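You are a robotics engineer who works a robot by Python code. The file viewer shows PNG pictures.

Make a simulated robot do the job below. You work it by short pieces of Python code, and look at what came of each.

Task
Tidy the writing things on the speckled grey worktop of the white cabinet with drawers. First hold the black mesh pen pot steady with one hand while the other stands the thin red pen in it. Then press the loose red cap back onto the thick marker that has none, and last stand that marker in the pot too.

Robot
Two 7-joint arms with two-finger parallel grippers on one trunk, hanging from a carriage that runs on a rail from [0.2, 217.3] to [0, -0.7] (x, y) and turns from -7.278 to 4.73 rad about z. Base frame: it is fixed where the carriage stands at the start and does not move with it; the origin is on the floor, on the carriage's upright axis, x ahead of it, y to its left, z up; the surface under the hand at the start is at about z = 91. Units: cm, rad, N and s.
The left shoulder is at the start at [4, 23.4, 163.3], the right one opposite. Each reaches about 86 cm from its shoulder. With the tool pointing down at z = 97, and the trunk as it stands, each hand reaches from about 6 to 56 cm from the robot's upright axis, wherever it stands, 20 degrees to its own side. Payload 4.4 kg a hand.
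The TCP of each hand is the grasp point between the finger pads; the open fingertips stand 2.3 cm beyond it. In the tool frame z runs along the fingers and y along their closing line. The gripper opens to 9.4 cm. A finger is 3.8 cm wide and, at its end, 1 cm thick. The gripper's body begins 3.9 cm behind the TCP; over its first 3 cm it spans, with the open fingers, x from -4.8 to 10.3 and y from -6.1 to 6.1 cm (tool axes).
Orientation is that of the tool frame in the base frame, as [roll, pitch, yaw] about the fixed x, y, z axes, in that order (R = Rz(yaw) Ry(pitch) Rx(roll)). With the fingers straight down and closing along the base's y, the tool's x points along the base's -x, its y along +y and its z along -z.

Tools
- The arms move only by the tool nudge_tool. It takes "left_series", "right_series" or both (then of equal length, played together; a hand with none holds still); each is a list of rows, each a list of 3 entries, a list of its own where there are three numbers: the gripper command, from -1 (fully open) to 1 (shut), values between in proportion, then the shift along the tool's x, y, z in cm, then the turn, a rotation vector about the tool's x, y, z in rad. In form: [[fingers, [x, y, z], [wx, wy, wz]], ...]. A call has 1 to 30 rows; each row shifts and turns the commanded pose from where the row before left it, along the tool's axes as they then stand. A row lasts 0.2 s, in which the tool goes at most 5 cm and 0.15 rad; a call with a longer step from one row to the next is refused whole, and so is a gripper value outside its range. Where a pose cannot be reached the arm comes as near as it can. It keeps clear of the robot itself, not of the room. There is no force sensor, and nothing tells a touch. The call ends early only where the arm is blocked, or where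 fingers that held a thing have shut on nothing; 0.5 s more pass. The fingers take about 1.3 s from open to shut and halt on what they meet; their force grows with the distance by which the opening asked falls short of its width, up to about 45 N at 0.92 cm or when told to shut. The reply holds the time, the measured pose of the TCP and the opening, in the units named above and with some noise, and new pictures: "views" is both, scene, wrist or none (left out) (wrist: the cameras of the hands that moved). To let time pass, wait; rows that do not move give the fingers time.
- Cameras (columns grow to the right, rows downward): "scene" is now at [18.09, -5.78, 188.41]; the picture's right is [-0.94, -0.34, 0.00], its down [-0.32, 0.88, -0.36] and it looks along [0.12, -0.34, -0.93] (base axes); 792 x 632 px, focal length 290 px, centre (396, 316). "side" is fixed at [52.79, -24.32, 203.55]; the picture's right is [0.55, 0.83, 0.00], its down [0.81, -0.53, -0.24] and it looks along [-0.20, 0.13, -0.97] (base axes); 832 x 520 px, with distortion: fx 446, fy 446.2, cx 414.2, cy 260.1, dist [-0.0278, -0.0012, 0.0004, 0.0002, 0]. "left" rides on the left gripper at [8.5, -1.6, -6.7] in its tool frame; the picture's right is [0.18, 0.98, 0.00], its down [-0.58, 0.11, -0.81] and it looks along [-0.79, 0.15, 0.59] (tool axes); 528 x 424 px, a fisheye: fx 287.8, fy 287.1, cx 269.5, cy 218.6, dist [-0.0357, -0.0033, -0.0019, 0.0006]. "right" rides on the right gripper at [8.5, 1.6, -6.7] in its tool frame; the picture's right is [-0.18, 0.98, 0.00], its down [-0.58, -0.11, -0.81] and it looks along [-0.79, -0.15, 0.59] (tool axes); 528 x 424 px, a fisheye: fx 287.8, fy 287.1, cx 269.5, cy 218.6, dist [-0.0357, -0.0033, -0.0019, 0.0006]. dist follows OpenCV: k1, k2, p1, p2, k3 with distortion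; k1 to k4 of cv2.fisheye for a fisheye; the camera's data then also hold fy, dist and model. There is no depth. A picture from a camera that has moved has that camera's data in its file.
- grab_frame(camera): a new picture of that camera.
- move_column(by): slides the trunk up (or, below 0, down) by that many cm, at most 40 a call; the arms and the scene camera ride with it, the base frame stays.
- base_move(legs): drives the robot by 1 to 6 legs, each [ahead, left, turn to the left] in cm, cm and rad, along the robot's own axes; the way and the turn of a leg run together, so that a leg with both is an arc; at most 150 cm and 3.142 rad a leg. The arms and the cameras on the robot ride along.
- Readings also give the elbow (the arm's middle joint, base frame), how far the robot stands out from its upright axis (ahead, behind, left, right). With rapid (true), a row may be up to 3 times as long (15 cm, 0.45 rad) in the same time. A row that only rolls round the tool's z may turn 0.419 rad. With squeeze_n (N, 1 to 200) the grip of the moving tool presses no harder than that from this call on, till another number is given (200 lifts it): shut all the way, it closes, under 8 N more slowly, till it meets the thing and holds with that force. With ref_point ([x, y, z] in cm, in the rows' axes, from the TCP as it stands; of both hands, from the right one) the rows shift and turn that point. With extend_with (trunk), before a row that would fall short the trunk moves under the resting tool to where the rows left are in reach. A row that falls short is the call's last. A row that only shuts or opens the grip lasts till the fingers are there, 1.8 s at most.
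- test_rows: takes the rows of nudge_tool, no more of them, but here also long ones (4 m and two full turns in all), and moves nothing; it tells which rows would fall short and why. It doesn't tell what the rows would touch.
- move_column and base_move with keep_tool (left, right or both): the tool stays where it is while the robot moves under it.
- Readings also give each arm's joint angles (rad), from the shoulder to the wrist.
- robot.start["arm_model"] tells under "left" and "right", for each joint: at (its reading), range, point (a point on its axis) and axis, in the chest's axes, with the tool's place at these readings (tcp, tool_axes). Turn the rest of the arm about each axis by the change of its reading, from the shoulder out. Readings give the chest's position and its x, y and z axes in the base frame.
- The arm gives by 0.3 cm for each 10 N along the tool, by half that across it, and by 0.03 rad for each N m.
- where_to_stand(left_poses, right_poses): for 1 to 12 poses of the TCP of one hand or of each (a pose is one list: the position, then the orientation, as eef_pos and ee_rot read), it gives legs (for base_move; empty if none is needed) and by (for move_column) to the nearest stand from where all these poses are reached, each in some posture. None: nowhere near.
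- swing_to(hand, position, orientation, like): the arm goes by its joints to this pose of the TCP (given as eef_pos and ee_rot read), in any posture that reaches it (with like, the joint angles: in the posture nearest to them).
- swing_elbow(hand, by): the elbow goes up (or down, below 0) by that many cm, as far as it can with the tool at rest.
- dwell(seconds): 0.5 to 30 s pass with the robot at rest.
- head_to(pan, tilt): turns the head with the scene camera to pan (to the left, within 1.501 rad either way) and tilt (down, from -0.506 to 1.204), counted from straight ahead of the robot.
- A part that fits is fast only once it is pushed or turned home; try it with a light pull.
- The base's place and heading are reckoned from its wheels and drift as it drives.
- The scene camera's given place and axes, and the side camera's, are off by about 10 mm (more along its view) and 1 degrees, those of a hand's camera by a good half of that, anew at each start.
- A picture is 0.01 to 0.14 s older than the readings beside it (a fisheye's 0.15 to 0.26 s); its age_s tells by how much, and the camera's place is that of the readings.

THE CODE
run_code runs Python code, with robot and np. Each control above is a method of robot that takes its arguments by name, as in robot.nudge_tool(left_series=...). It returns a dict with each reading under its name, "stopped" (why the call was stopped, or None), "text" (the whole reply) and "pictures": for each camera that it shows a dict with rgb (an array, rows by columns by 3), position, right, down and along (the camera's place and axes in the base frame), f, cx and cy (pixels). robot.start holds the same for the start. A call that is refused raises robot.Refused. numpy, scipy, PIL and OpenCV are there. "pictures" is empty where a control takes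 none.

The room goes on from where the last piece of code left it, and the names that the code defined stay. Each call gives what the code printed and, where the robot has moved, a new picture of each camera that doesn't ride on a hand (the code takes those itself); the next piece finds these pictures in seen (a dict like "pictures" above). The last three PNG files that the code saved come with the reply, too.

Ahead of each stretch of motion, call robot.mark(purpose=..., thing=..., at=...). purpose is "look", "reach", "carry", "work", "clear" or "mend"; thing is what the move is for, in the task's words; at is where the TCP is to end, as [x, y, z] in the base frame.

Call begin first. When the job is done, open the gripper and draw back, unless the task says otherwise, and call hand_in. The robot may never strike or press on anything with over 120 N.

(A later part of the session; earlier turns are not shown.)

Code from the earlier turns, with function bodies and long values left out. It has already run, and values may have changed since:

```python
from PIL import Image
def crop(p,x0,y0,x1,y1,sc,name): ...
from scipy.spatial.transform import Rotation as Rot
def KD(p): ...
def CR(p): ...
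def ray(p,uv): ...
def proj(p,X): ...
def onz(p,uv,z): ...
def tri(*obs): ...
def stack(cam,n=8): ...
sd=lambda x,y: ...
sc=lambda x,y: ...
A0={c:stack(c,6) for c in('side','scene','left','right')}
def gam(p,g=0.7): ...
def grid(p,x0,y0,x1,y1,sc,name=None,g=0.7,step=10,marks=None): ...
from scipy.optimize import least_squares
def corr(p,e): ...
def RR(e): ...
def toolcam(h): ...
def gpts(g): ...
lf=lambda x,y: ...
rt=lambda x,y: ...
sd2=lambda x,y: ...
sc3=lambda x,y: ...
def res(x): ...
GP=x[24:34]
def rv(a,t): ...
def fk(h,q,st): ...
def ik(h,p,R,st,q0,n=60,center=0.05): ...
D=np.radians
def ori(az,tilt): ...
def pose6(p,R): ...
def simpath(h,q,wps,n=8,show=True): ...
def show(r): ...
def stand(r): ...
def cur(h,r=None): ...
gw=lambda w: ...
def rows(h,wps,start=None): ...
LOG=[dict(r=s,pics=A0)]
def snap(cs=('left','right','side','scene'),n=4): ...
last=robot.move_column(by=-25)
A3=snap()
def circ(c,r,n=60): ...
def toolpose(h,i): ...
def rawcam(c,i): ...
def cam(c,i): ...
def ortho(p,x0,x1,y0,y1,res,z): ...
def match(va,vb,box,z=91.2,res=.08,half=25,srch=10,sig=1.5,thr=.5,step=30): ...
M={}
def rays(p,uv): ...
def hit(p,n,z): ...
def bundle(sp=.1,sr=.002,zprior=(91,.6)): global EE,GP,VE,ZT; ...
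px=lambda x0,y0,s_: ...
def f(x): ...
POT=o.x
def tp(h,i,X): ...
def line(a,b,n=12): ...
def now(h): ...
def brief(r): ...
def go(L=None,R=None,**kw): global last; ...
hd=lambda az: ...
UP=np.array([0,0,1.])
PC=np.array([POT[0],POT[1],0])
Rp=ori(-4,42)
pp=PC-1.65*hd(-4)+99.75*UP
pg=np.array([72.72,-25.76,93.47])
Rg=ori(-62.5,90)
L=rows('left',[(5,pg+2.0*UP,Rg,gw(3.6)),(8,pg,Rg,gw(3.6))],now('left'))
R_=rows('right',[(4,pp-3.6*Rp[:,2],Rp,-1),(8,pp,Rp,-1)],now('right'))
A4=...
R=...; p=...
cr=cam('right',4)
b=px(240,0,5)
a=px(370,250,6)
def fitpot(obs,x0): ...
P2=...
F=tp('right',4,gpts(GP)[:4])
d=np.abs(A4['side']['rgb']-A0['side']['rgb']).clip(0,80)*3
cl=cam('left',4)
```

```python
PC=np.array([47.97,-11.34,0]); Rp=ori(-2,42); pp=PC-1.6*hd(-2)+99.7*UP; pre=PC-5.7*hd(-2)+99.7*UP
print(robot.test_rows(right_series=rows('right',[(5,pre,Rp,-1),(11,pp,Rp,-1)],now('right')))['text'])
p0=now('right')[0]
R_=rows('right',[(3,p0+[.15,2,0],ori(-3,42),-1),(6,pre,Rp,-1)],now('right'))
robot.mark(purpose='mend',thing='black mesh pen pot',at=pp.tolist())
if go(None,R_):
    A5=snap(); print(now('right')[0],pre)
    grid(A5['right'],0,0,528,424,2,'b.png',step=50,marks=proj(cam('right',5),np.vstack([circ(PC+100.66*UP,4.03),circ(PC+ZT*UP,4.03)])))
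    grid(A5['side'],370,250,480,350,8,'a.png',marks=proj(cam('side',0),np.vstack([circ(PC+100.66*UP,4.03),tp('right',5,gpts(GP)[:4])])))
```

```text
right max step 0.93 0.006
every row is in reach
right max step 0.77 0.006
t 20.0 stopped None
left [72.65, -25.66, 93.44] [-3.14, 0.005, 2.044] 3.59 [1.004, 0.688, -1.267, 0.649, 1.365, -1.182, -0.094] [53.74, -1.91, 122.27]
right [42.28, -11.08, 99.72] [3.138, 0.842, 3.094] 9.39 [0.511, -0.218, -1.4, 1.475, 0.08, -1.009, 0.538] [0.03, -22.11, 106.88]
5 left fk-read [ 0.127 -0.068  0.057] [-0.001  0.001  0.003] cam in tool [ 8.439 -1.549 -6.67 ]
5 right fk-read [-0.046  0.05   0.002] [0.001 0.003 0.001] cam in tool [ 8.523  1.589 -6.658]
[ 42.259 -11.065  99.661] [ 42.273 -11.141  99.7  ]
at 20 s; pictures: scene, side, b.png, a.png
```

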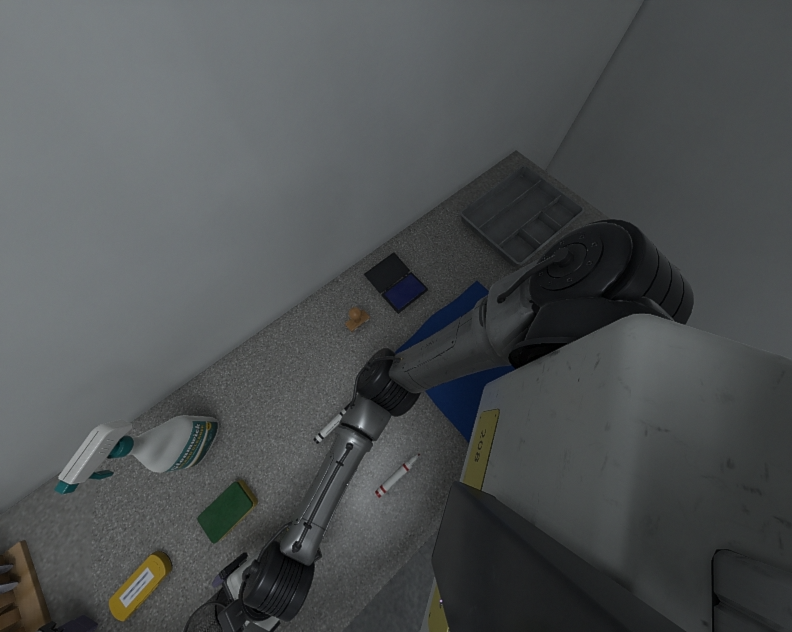

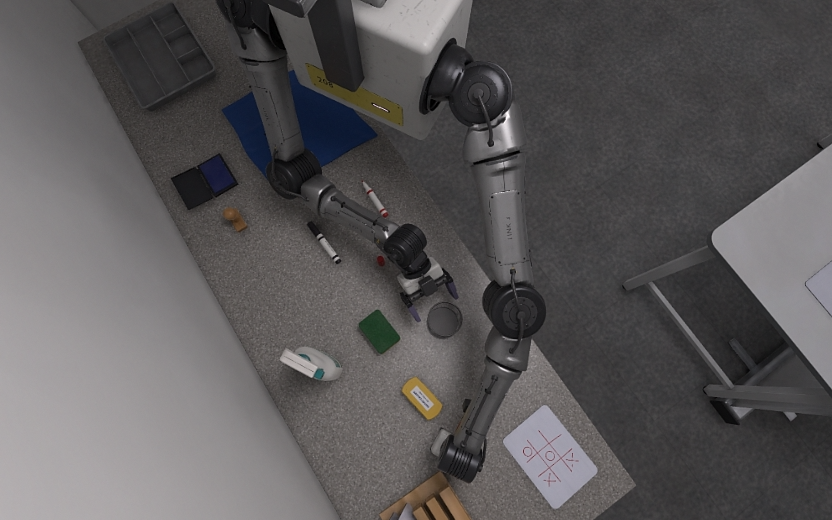

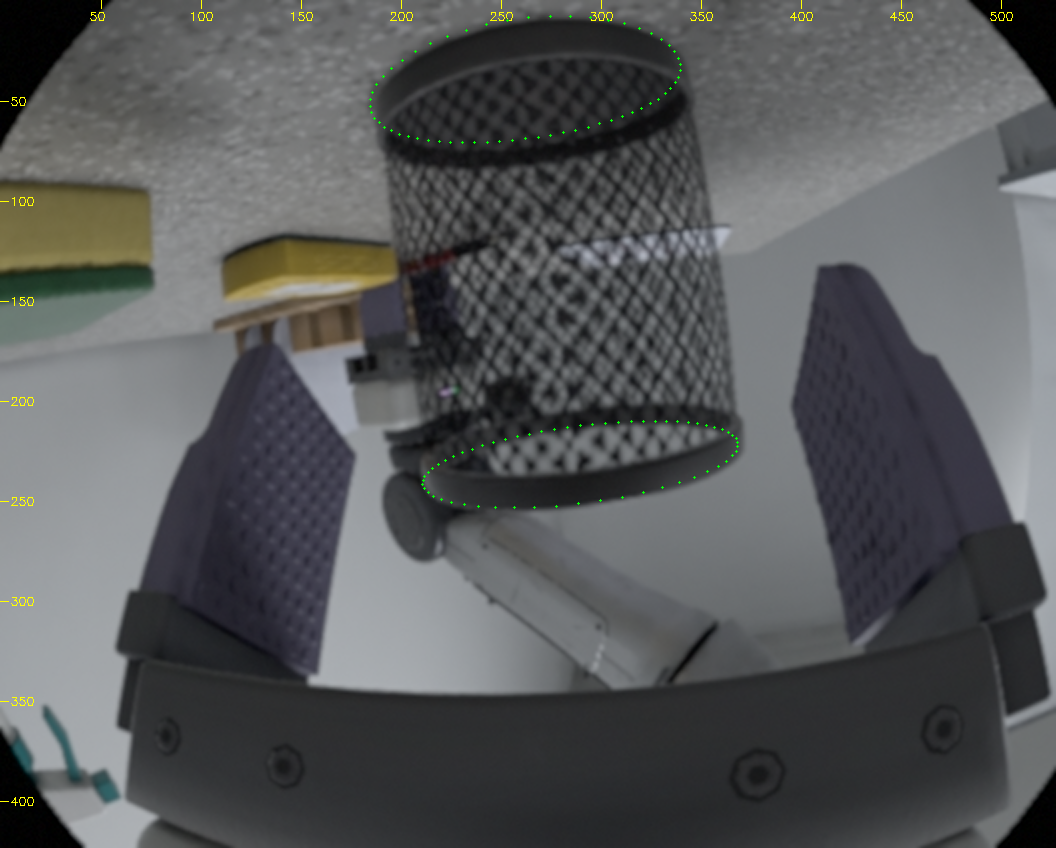

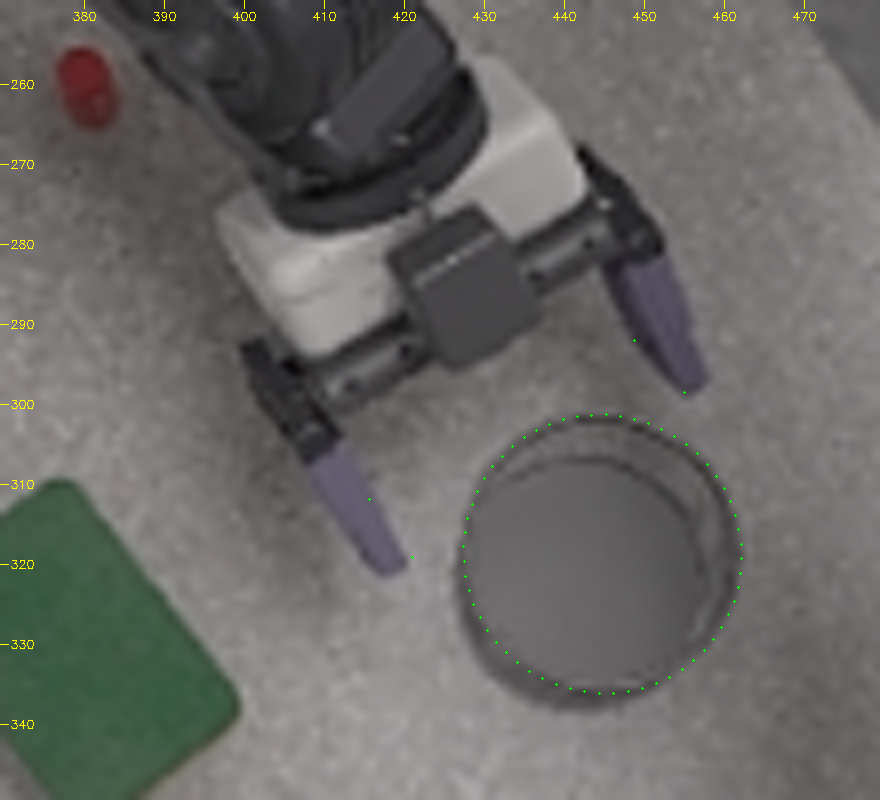

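```python
PC=np.array([47.97,-11.30,0]); pp=PC-1.6*hd(-2)+99.7*UP
R_=rows('right',[(7,pp,Rp,-1)],now('right'))
robot.mark(purpose='reach',thing='black mesh pen pot',at=pp.tolist())
if go(None,R_):
    A6=snap(); print(now('right')[0],pp)
    grid(A6['right'],0,0,528,424,2,'b.png',step=50,marks=proj(cam('right',6),np.vstack([circ(PC+100.66*UP,4.03),circ(PC+ZT*UP,4.03)])))
    grid(A6['side'],370,250,480,350,8,'a.png',marks=proj(cam('side',0),np.vstack([circ(PC+100.66*UP,4.03),tp('right',6,gpts(GP)[:4])])))
```

```text
right max step 0.59 0.002
t 21.9 stopped None
left [72.64, -25.68, 93.33] [-3.14, 0.003, 2.044] 3.59 [1.004, 0.688, -1.267, 0.648, 1.365, -1.182, -0.094] [53.74, -1.91, 122.27]
right [46.34, -11.09, 99.63] [3.138, 0.841, 3.11] 9.39 [0.681, -0.305, -1.518, 1.293, 0.188, -0.909, 0.667] [4.4, -24.21, 111.49]
6 left fk-read [0.158 0.009 0.161] [-0.002 -0.     0.004] cam in tool [ 8.469 -1.473 -6.713]
6 right fk-read [ 0.041 -0.074  0.159] [ 0.     0.001 -0.   ] cam in tool [ 8.289  1.49  -6.831]
[ 46.355 -11.146  99.727] [ 46.371 -11.244  99.7  ]
at 22 s; pictures: scene, side, b.png, a.png
```

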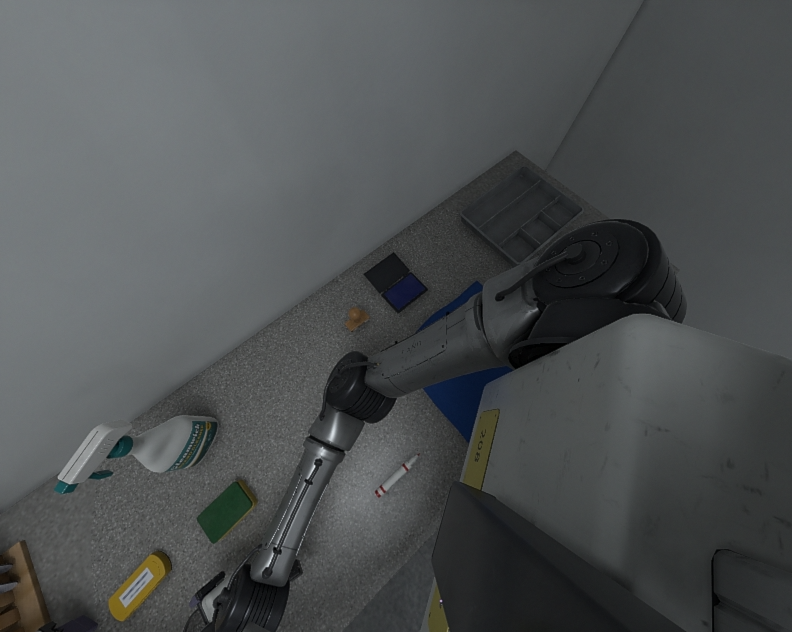

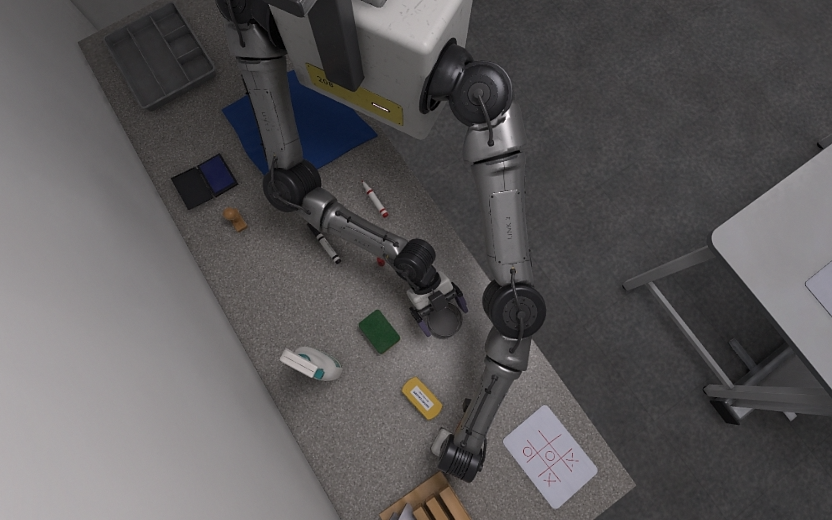

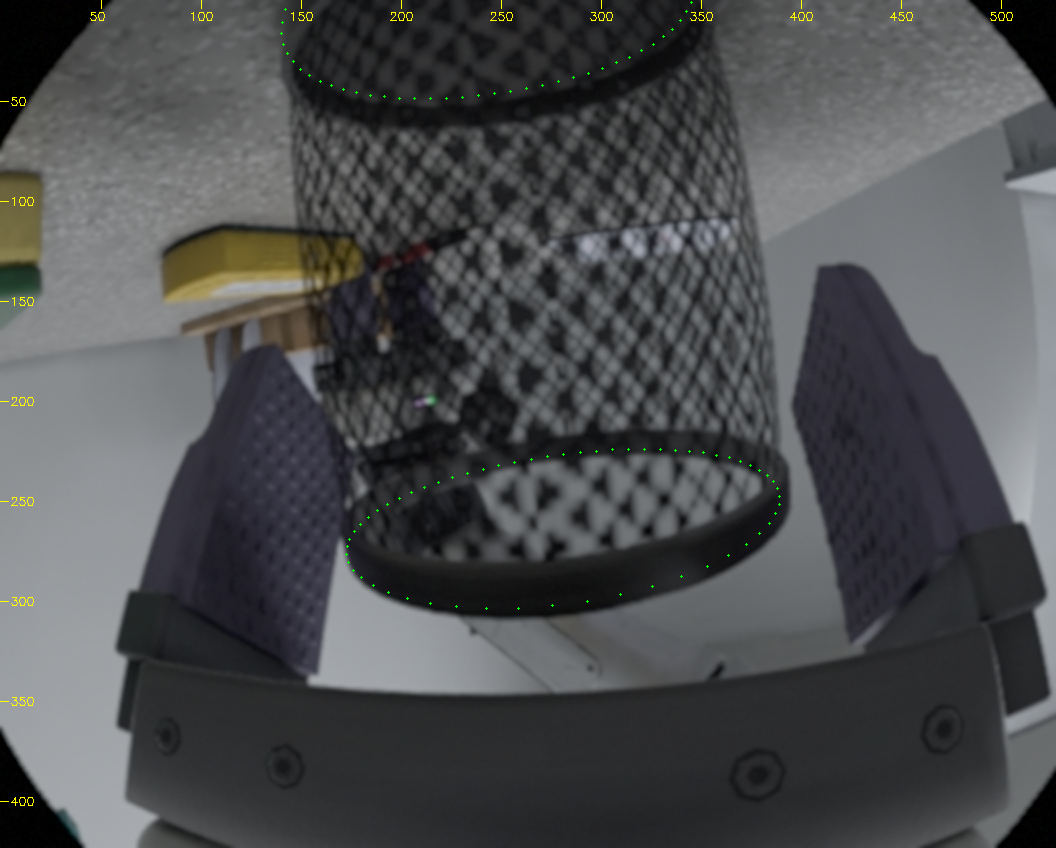

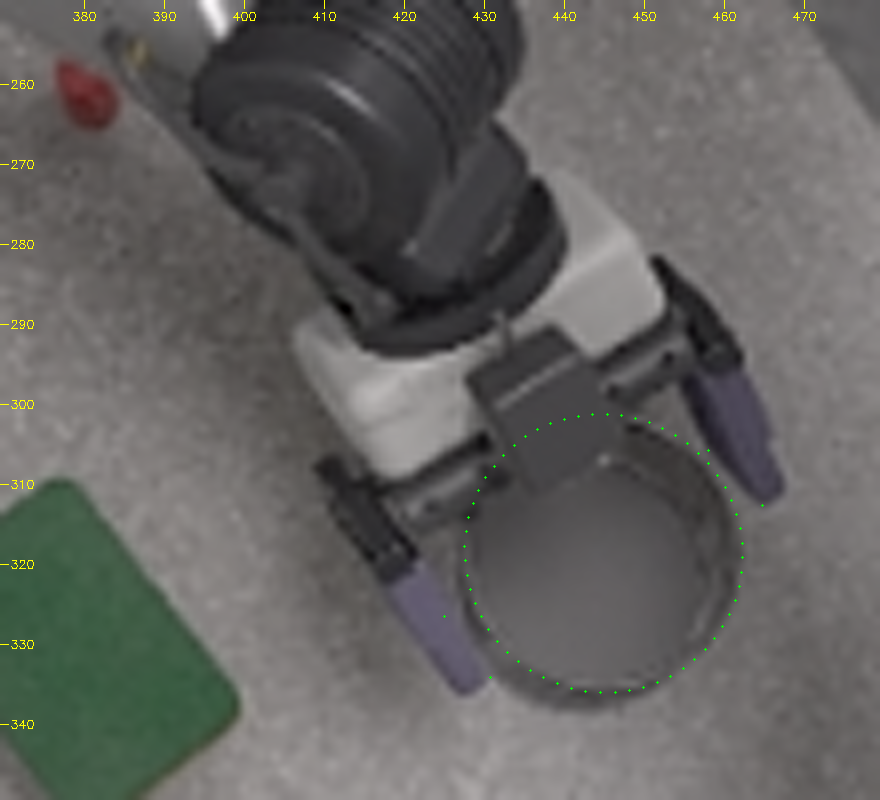

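```python
robot.mark(purpose='reach',thing='black mesh pen pot and thin red pen',at=pp.tolist())
Z=[[1,[0,0,0],[0,0,0]]]
if go(Z,Z,squeeze_n=16):
    A7=snap()
    grid(A7['right'],0,0,528,424,2,'b.png',step=50,marks=proj(cam('right',7),np.vstack([circ(PC+100.66*UP,4.03),circ(PC+ZT*UP,4.03)])))
    grid(A7['left'],0,0,528,424,2,'a.png',step=50)
```

```text
t 24.0 stopped None
left [72.65, -25.71, 93.34] [3.137, 0.002, 2.046] 1.13 [1.004, 0.686, -1.271, 0.649, 1.358, -1.183, -0.089] [53.74, -1.91, 122.27]
right [46.36, -11.11, 99.64] [3.138, 0.841, 3.11] 7.79 [0.679, -0.305, -1.517, 1.293, 0.188, -0.909, 0.665] [4.46, -24.39, 111.11]
7 left fk-read [0.092 0.032 0.065] [ 0.001 -0.     0.   ] cam in tool [ 8.435 -1.549 -6.714]
7 right fk-read [ 0.008 -0.025  0.122] [0.001 0.001 0.   ] cam in tool [ 8.296  1.49  -6.824]
at 24 s; pictures: scene, side, b.png, a.png
```

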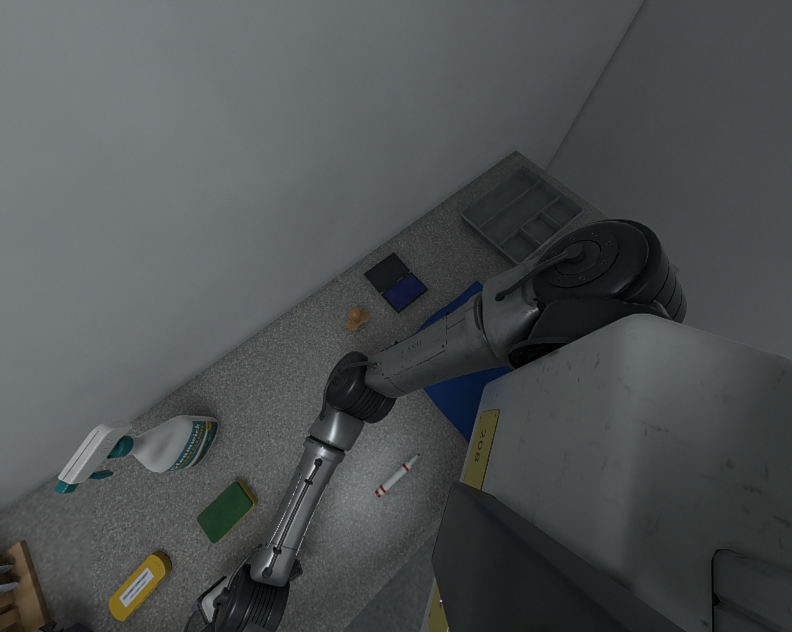

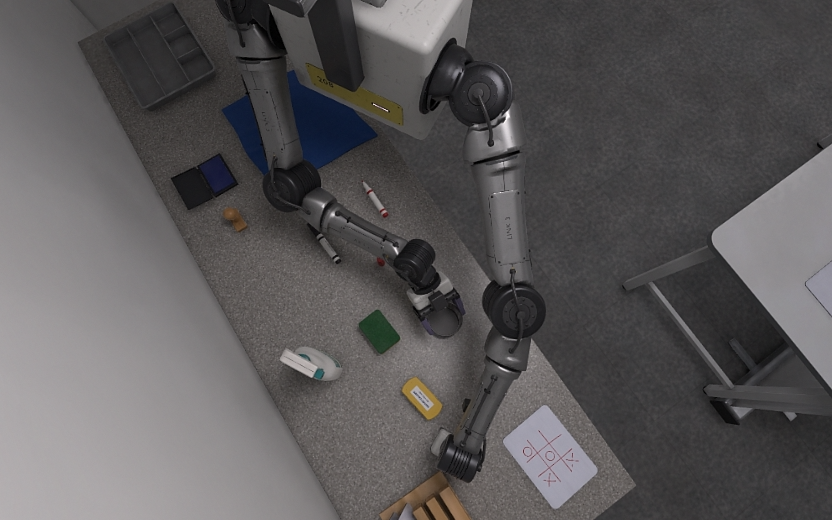

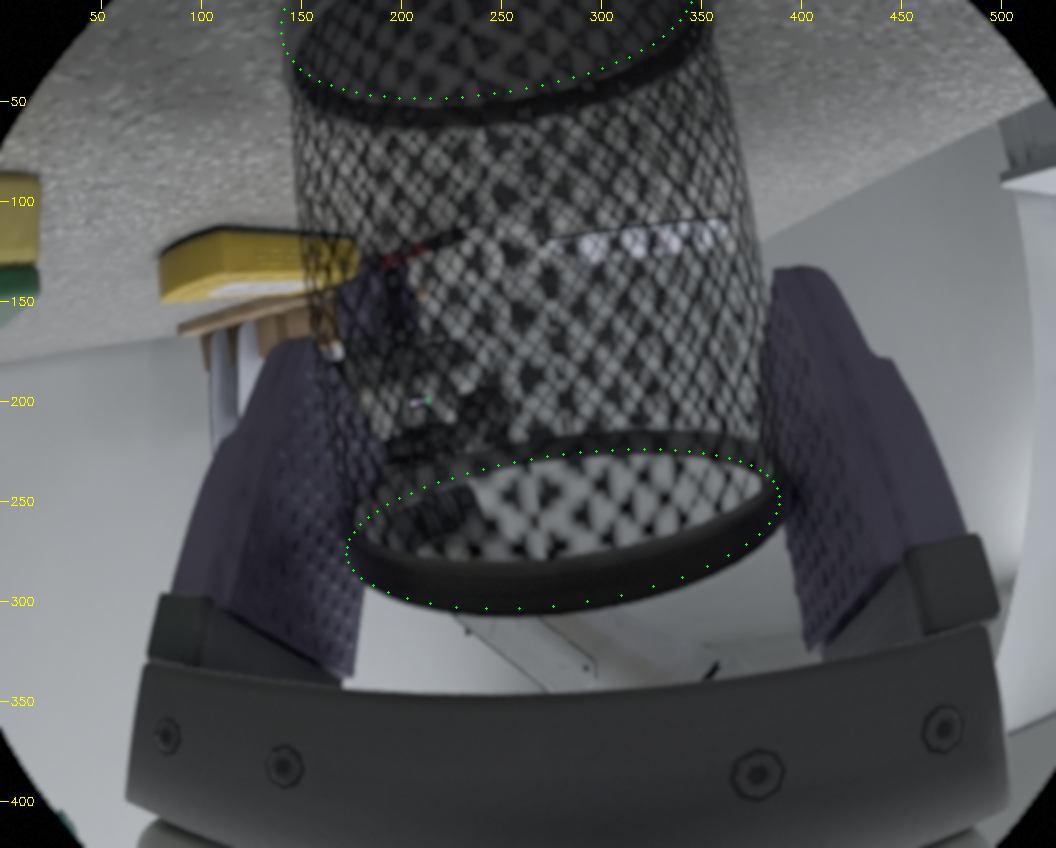

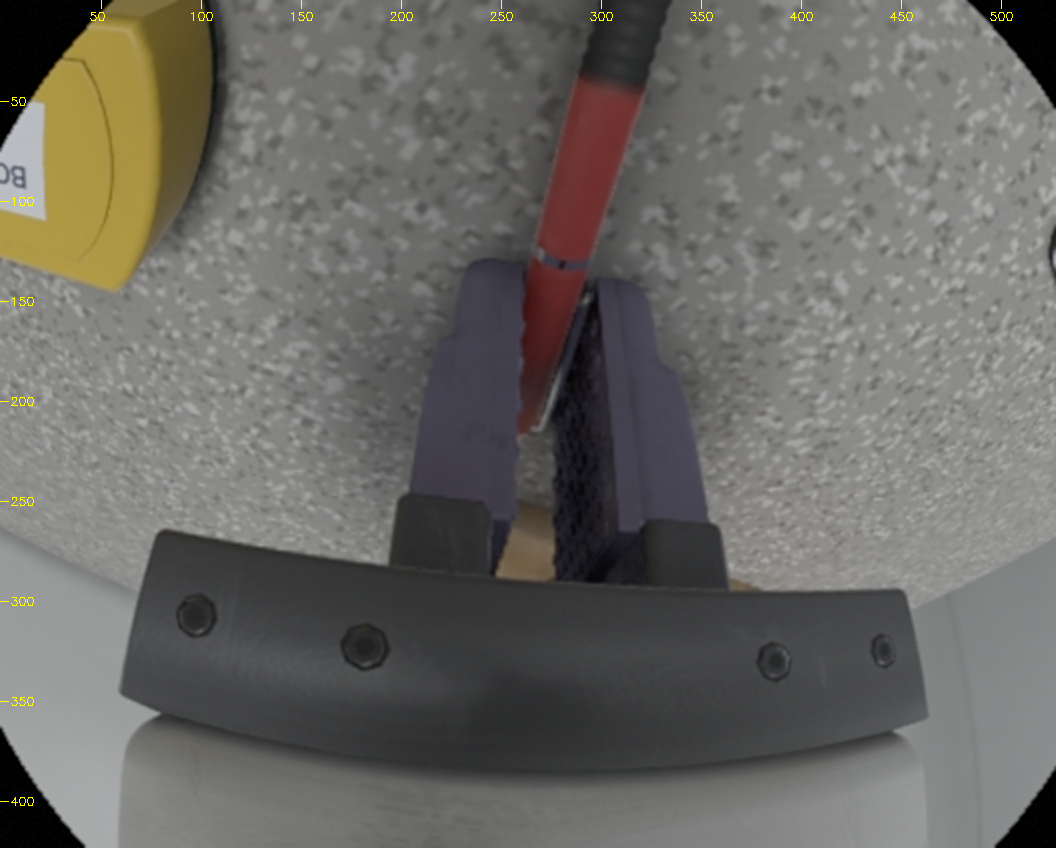

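```python
p0,R0=now('right'); dv=np.array([-4.05,-2.25,0])
R_=rows('right',[(2,p0+dv*.2+.4*UP,R0,1),(5,p0+dv*.85+.4*UP,R0,1),(7,p0+dv-.04*UP,R0,1)],(p0,R0))
robot.mark(purpose='mend',thing='black mesh pen pot',at=(p0+dv).tolist())
if go(None,R_):
    A8=snap(); p1,R1=now('right'); print(p0,p1)
    PC=np.array([47.93,-11.22,0])+(p1-p0)*[1,1,0]; print(PC)
    grid(A8['right'],0,0,528,424,2,'b.png',step=50,marks=proj(cam('right',8),np.vstack([circ(PC+100.66*UP,4.03),circ(PC+ZT*UP,4.03)])))
    grid(A8['side'],370,250,480,350,8,'a.png',marks=proj(cam('side',0),np.vstack([circ(PC+100.66*UP,4.03),tp('right',8,gpts(GP)[:4])])))
    TIP=np.array([10.9,-.08,1.9]); Ri=ori(-148,12)
    hov=PC+[1.9,.3,103.2]-Ri@TIP; fin=PC+[2.8,.6,ZT+1.2]-Ri@TIP; print(hov,fin,fin+Ri@[0,0,1.9]-PC)
    st=stand(last); pl,Rl=now('left')
    wp=[(3,pl+[-.4,.4,5],ori(-65,84),1),(10,(61,-18,110),ori(-102,48),1),(17,hov,Ri,1)]
    simpath('left',last['left_joint angles'],[(pl,Rl,st)]+[(w[1],w[2],st) for w in wp]+[(fin,Ri,st)])
    print(robot.test_rows(left_series=rows('left',wp+[(25,fin,Ri,1)],(pl,Rl)))['text'])
```

```text
right max step 1.2 0.0
t 25.7 stopped None
left [72.65, -25.7, 93.34] [3.137, 0.002, 2.046] 1.12 [1.004, 0.686, -1.271, 0.649, 1.358, -1.183, -0.089] [53.74, -1.91, 122.27]
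right [42.35, -13.4, 99.74] [3.138, 0.841, 3.11] 7.79 [0.67, -0.175, -1.506, 1.47, 0.187, -0.956, 0.66] [0.73, -27.23, 109.56]
8 left fk-read [0.082 0.022 0.065] [ 0.001 -0.     0.   ] cam in tool [ 8.431 -1.562 -6.714]
8 right fk-read [ 0.068 -0.055  0.098] [0.001 0.    0.001] cam in tool [ 8.469  1.48  -6.643]
[ 46.364 -11.149  99.723] [ 42.382 -13.447  99.73 ]
[ 43.948 -13.517   0.   ]
[ 45.545 -13.501 114.257] [ 46.445 -13.201 103.229] [  0.921  -0.669 102.834]
  left [ 72.285 -25.297  98.341] err 0.00 [ 0.95  0.85 -1.13  0.99  1.26 -1.21  0.02] elbow [ 56.   4. 124.]
  left [ 61 -18 110] err 0.00 [ 0.53  1.41 -0.88  1.84  1.69 -0.6  -0.53] elbow [ 57.  23. 132.]
  left [ 45.545 -13.501 114.257] err 0.00 [-0.01  1.32 -0.41  1.94  2.67 -1.01 -1.77] elbow [ 55.  26. 128.]
  left [ 46.445 -13.201 103.229] err 0.00 [-0.12  0.9  -0.16  1.68  2.26 -1.3  -1.7 ] elbow [ 48.  25. 114.]
left max step 3.16 0.144
every row is in reach
at 26 s; pictures: scene, side, b.png, a.png
```

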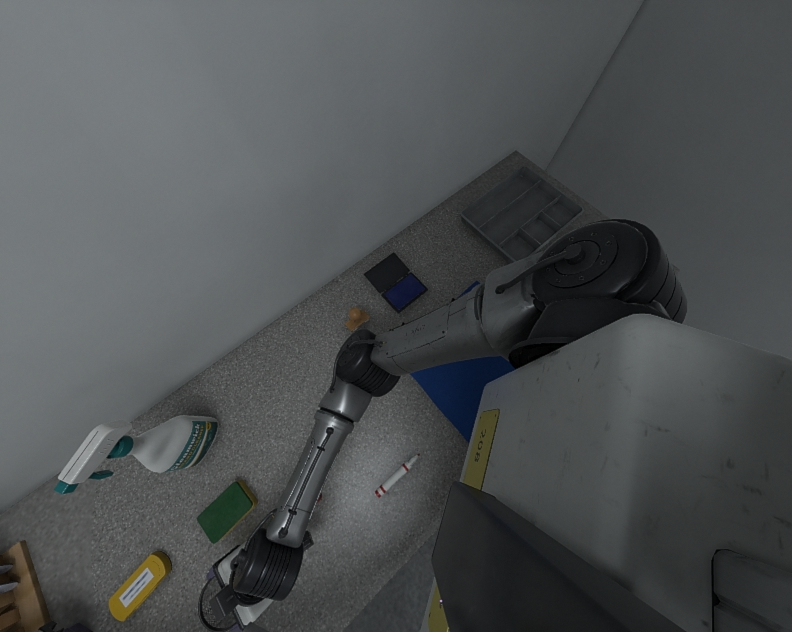

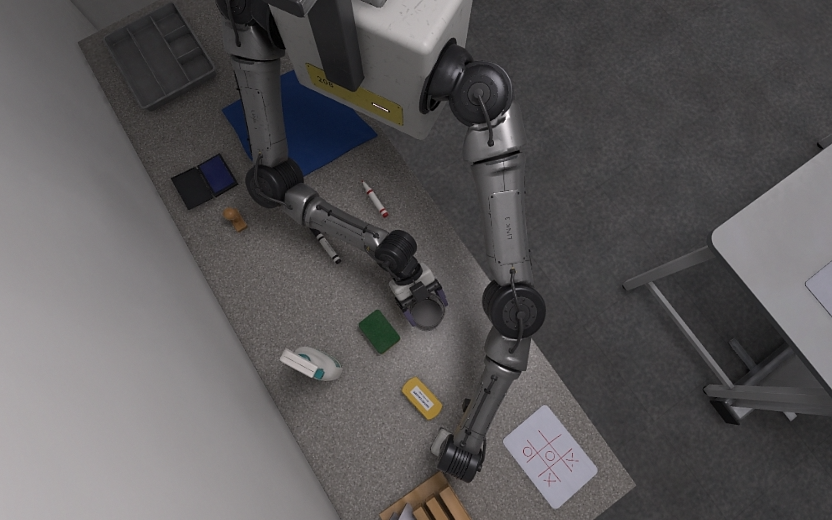

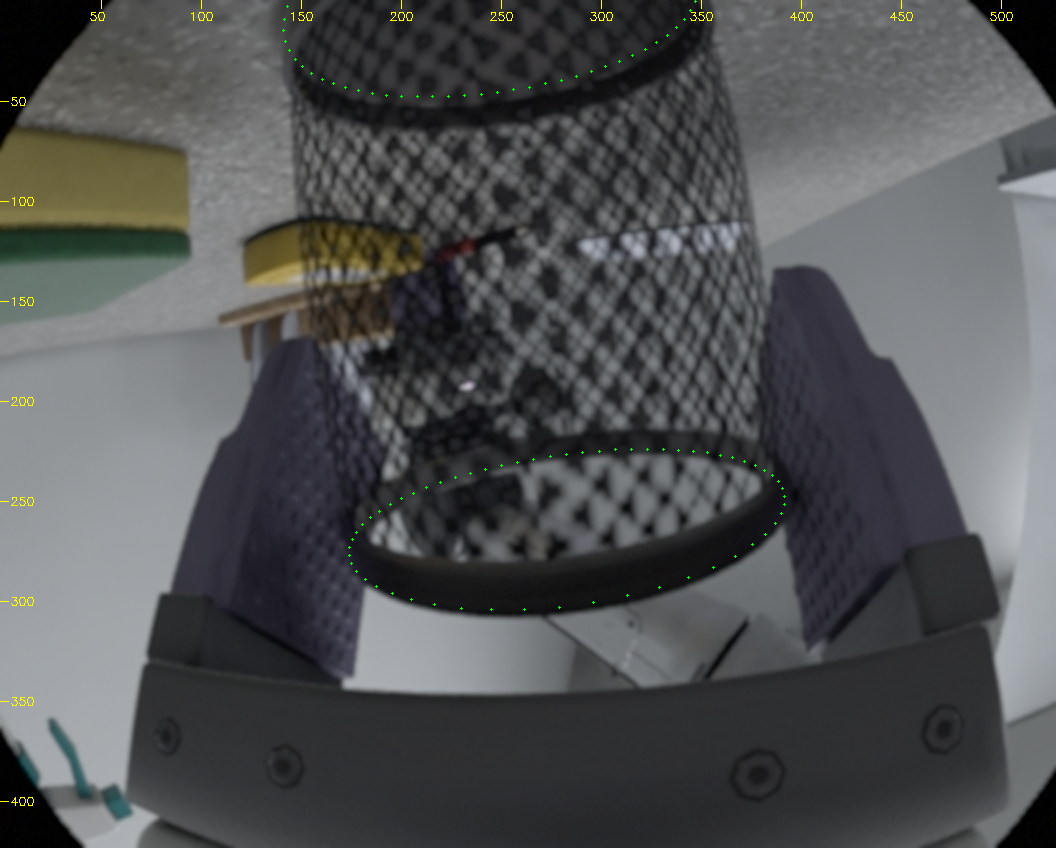

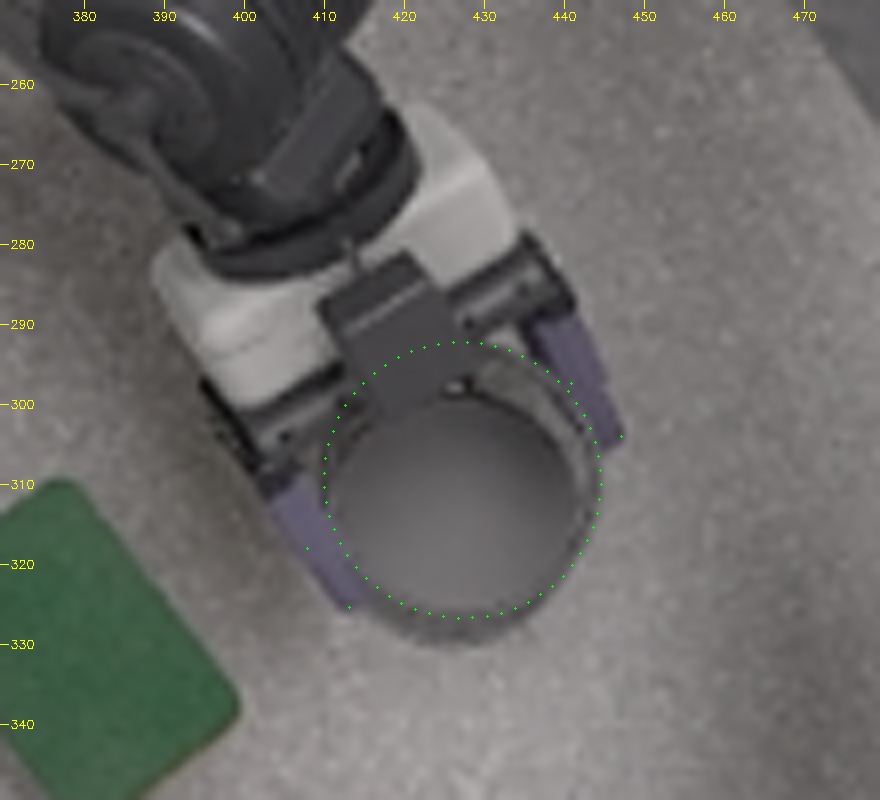

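```python
wp=[(3,pl+[-.4,.4,5],ori(-65,84),1),(10,(61,-18,110.5),ori(-102,48),1),(16,hov+[2.5,-.5,0],ori(-143,16),1),(18,hov,Ri,1)]
L=rows('left',wp,now('left'))
robot.mark(purpose='carry',thing='thin red pen',at=fin.tolist())
if go(L):
    A9=snap(); i=len(LOG)-1; print(now('left')[0],hov)
    mk=np.vstack([circ(PC+100.66*UP,4.03),circ(PC+ZT*UP,4.03),tp('left',i,line(TIP,(-3.3,-.08,1.9)))])
    grid(A9['left'],0,0,528,424,2,'b.png',step=50,marks=proj(cam('left',i),mk))
    grid(A9['right'],0,0,528,424,2,'c.png',step=50,marks=proj(cam('right',i),mk))
    grid(A9['side'],370,250,510,370,7,'a.png',marks=proj(cam('side',0),mk))
```

```text
left max step 3.03 0.15
t 29.8 stopped None
left [45.7, -13.56, 114.25] [-3.117, 1.365, 0.584] 1.12 [0.468, 1.438, -0.993, 1.941, 2.866, -0.953, -1.95] [56.97, 24.07, 132.34]
right [42.36, -13.44, 99.74] [3.138, 0.841, 3.11] 7.79 [0.67, -0.175, -1.506, 1.471, 0.187, -0.956, 0.66] [0.73, -27.23, 109.56]
9 left fk-read [-0.007  0.162  0.122] [ 0.001 -0.002 -0.001] cam in tool [ 8.449 -1.67  -6.864]
9 right fk-read [0.068 0.006 0.083] [ 0.001 -0.001  0.002] cam in tool [ 8.469  1.49  -6.643]
[ 45.725 -13.45  114.275] [ 45.545 -13.501 114.257]
at 30 s; pictures: scene, side, b.png, c.png, a.png
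```

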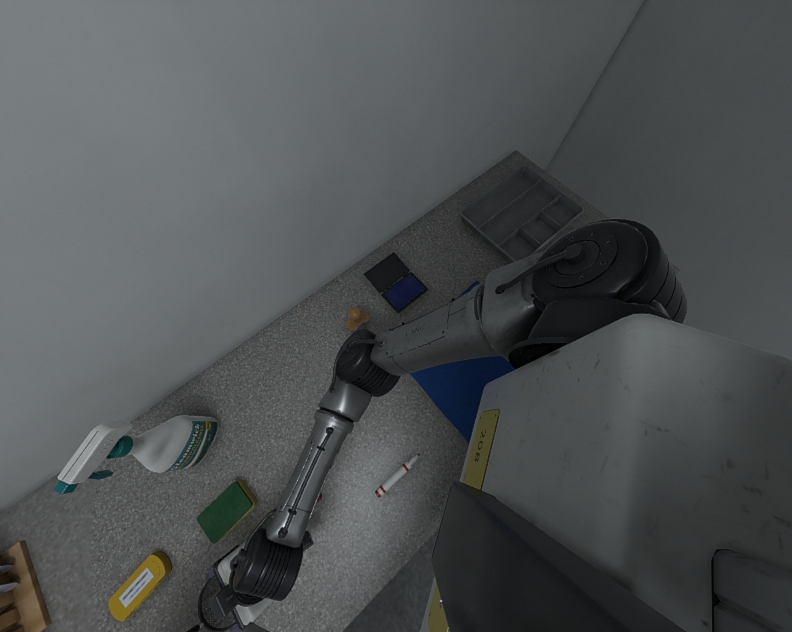

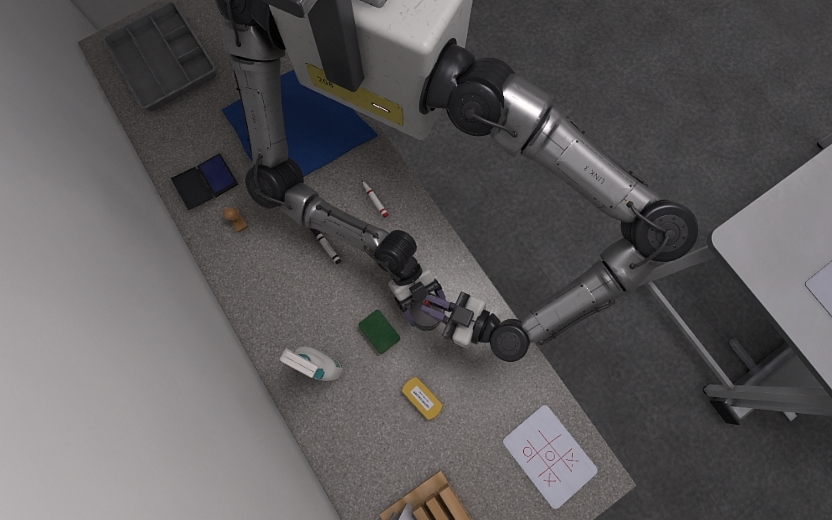

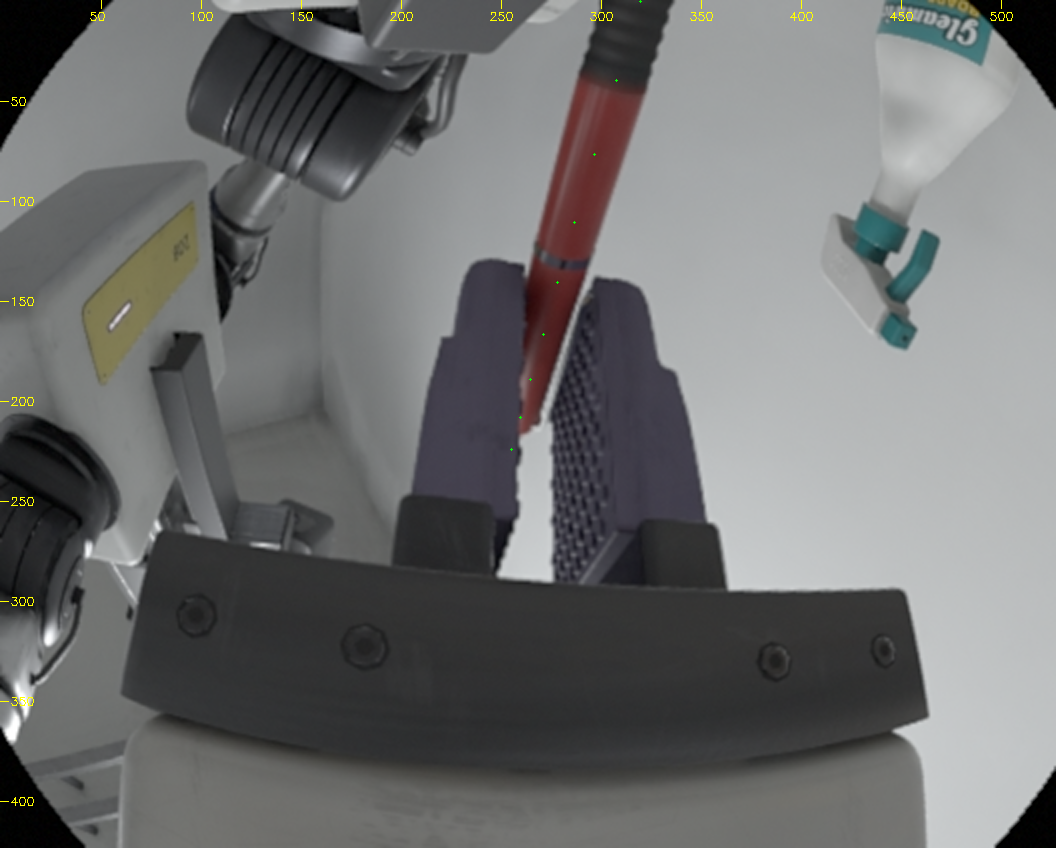

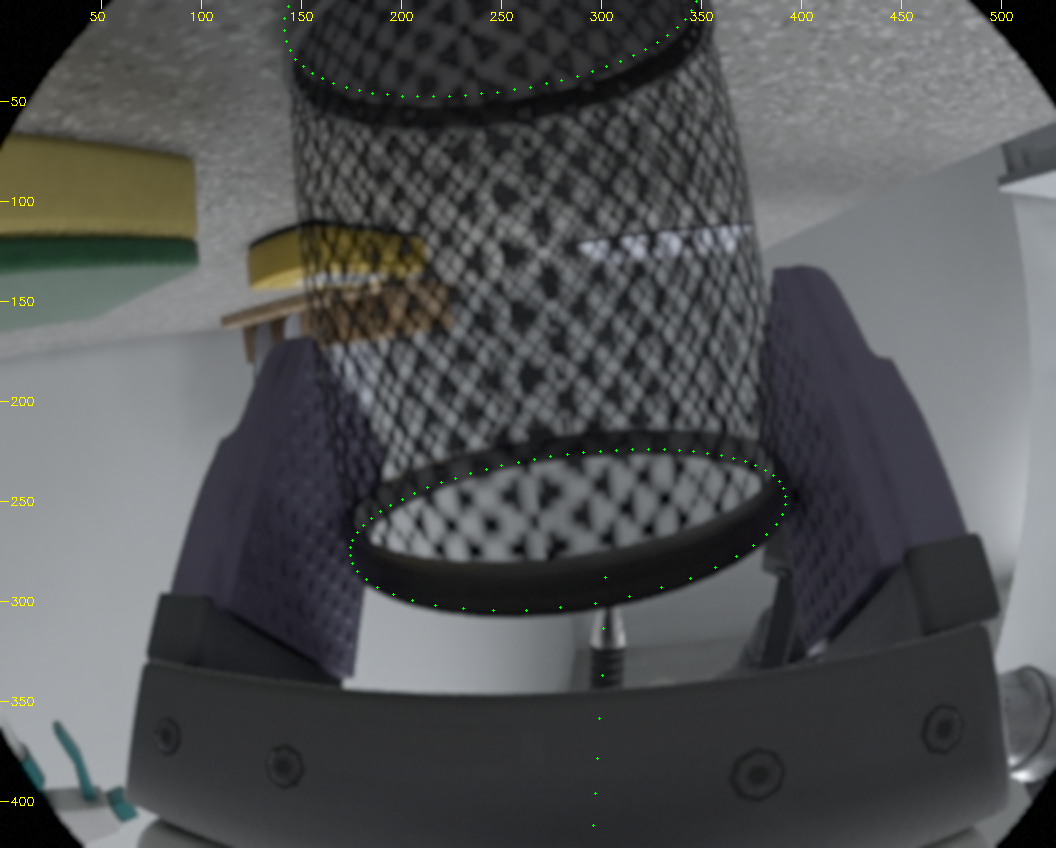

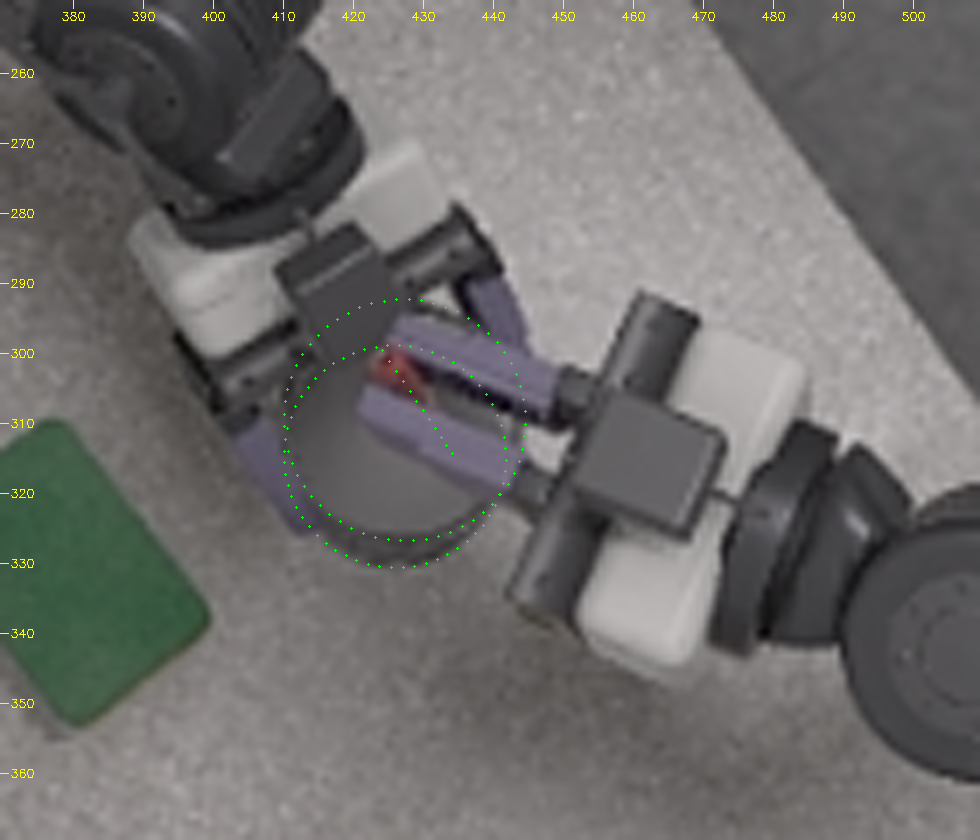

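```python
fin=PC+[2.7,.5,ZT+1.1]-Ri@TIP
L=rows('left',[(4,fin+[-.1,0,4.2],Ri,1),(9,fin,Ri,1)],now('left'))
robot.mark(purpose='carry',thing='thin red pen',at=fin.tolist())
if go(L):
    A=snap(); i=len(LOG)-1; print(now('left')[0],fin)
    mk=np.vstack([circ(PC+100.66*UP,4.03),circ(PC+ZT*UP,4.03),tp('left',i,line(TIP,(-3.3,-.08,1.9)))])
    grid(A['left'],0,0,528,424,2,'b.png',step=50,marks=proj(cam('left',i),mk))
    grid(A['right'],0,0,528,424,2,'c.png',step=50,marks=proj(cam('right',i),mk))
    grid(A['side'],370,250,510,370,7,'a.png',marks=proj(cam('side',0),mk))
```

```text
left max step 2.08 0.001
t 31.8 stopped None
left [46.3, -13.35, 103.19] [3.13, 1.362, 0.548] 1.12 [0.225, 1.206, -0.838, 1.684, 2.707, -1.042, -2.039] [54.98, 22.5, 123.42]
right [42.34, -13.44, 99.74] [3.138, 0.841, 3.11] 7.79 [0.668, -0.175, -1.506, 1.468, 0.185, -0.953, 0.66] [0.62, -27.1, 109.93]
10 left fk-read [-0.09  -0.089 -0.093] [ 0.001 -0.001 -0.001] cam in tool [ 8.368 -1.409 -6.511]
10 right fk-read [ 0.041  0.015 -0.042] [ 0.001 -0.001  0.001] cam in tool [ 8.469  1.49  -6.643]
[ 46.244 -13.47  103.141] [ 46.345 -13.301 103.129]
at 32 s; pictures: scene, side, b.png, c.png, a.png
```

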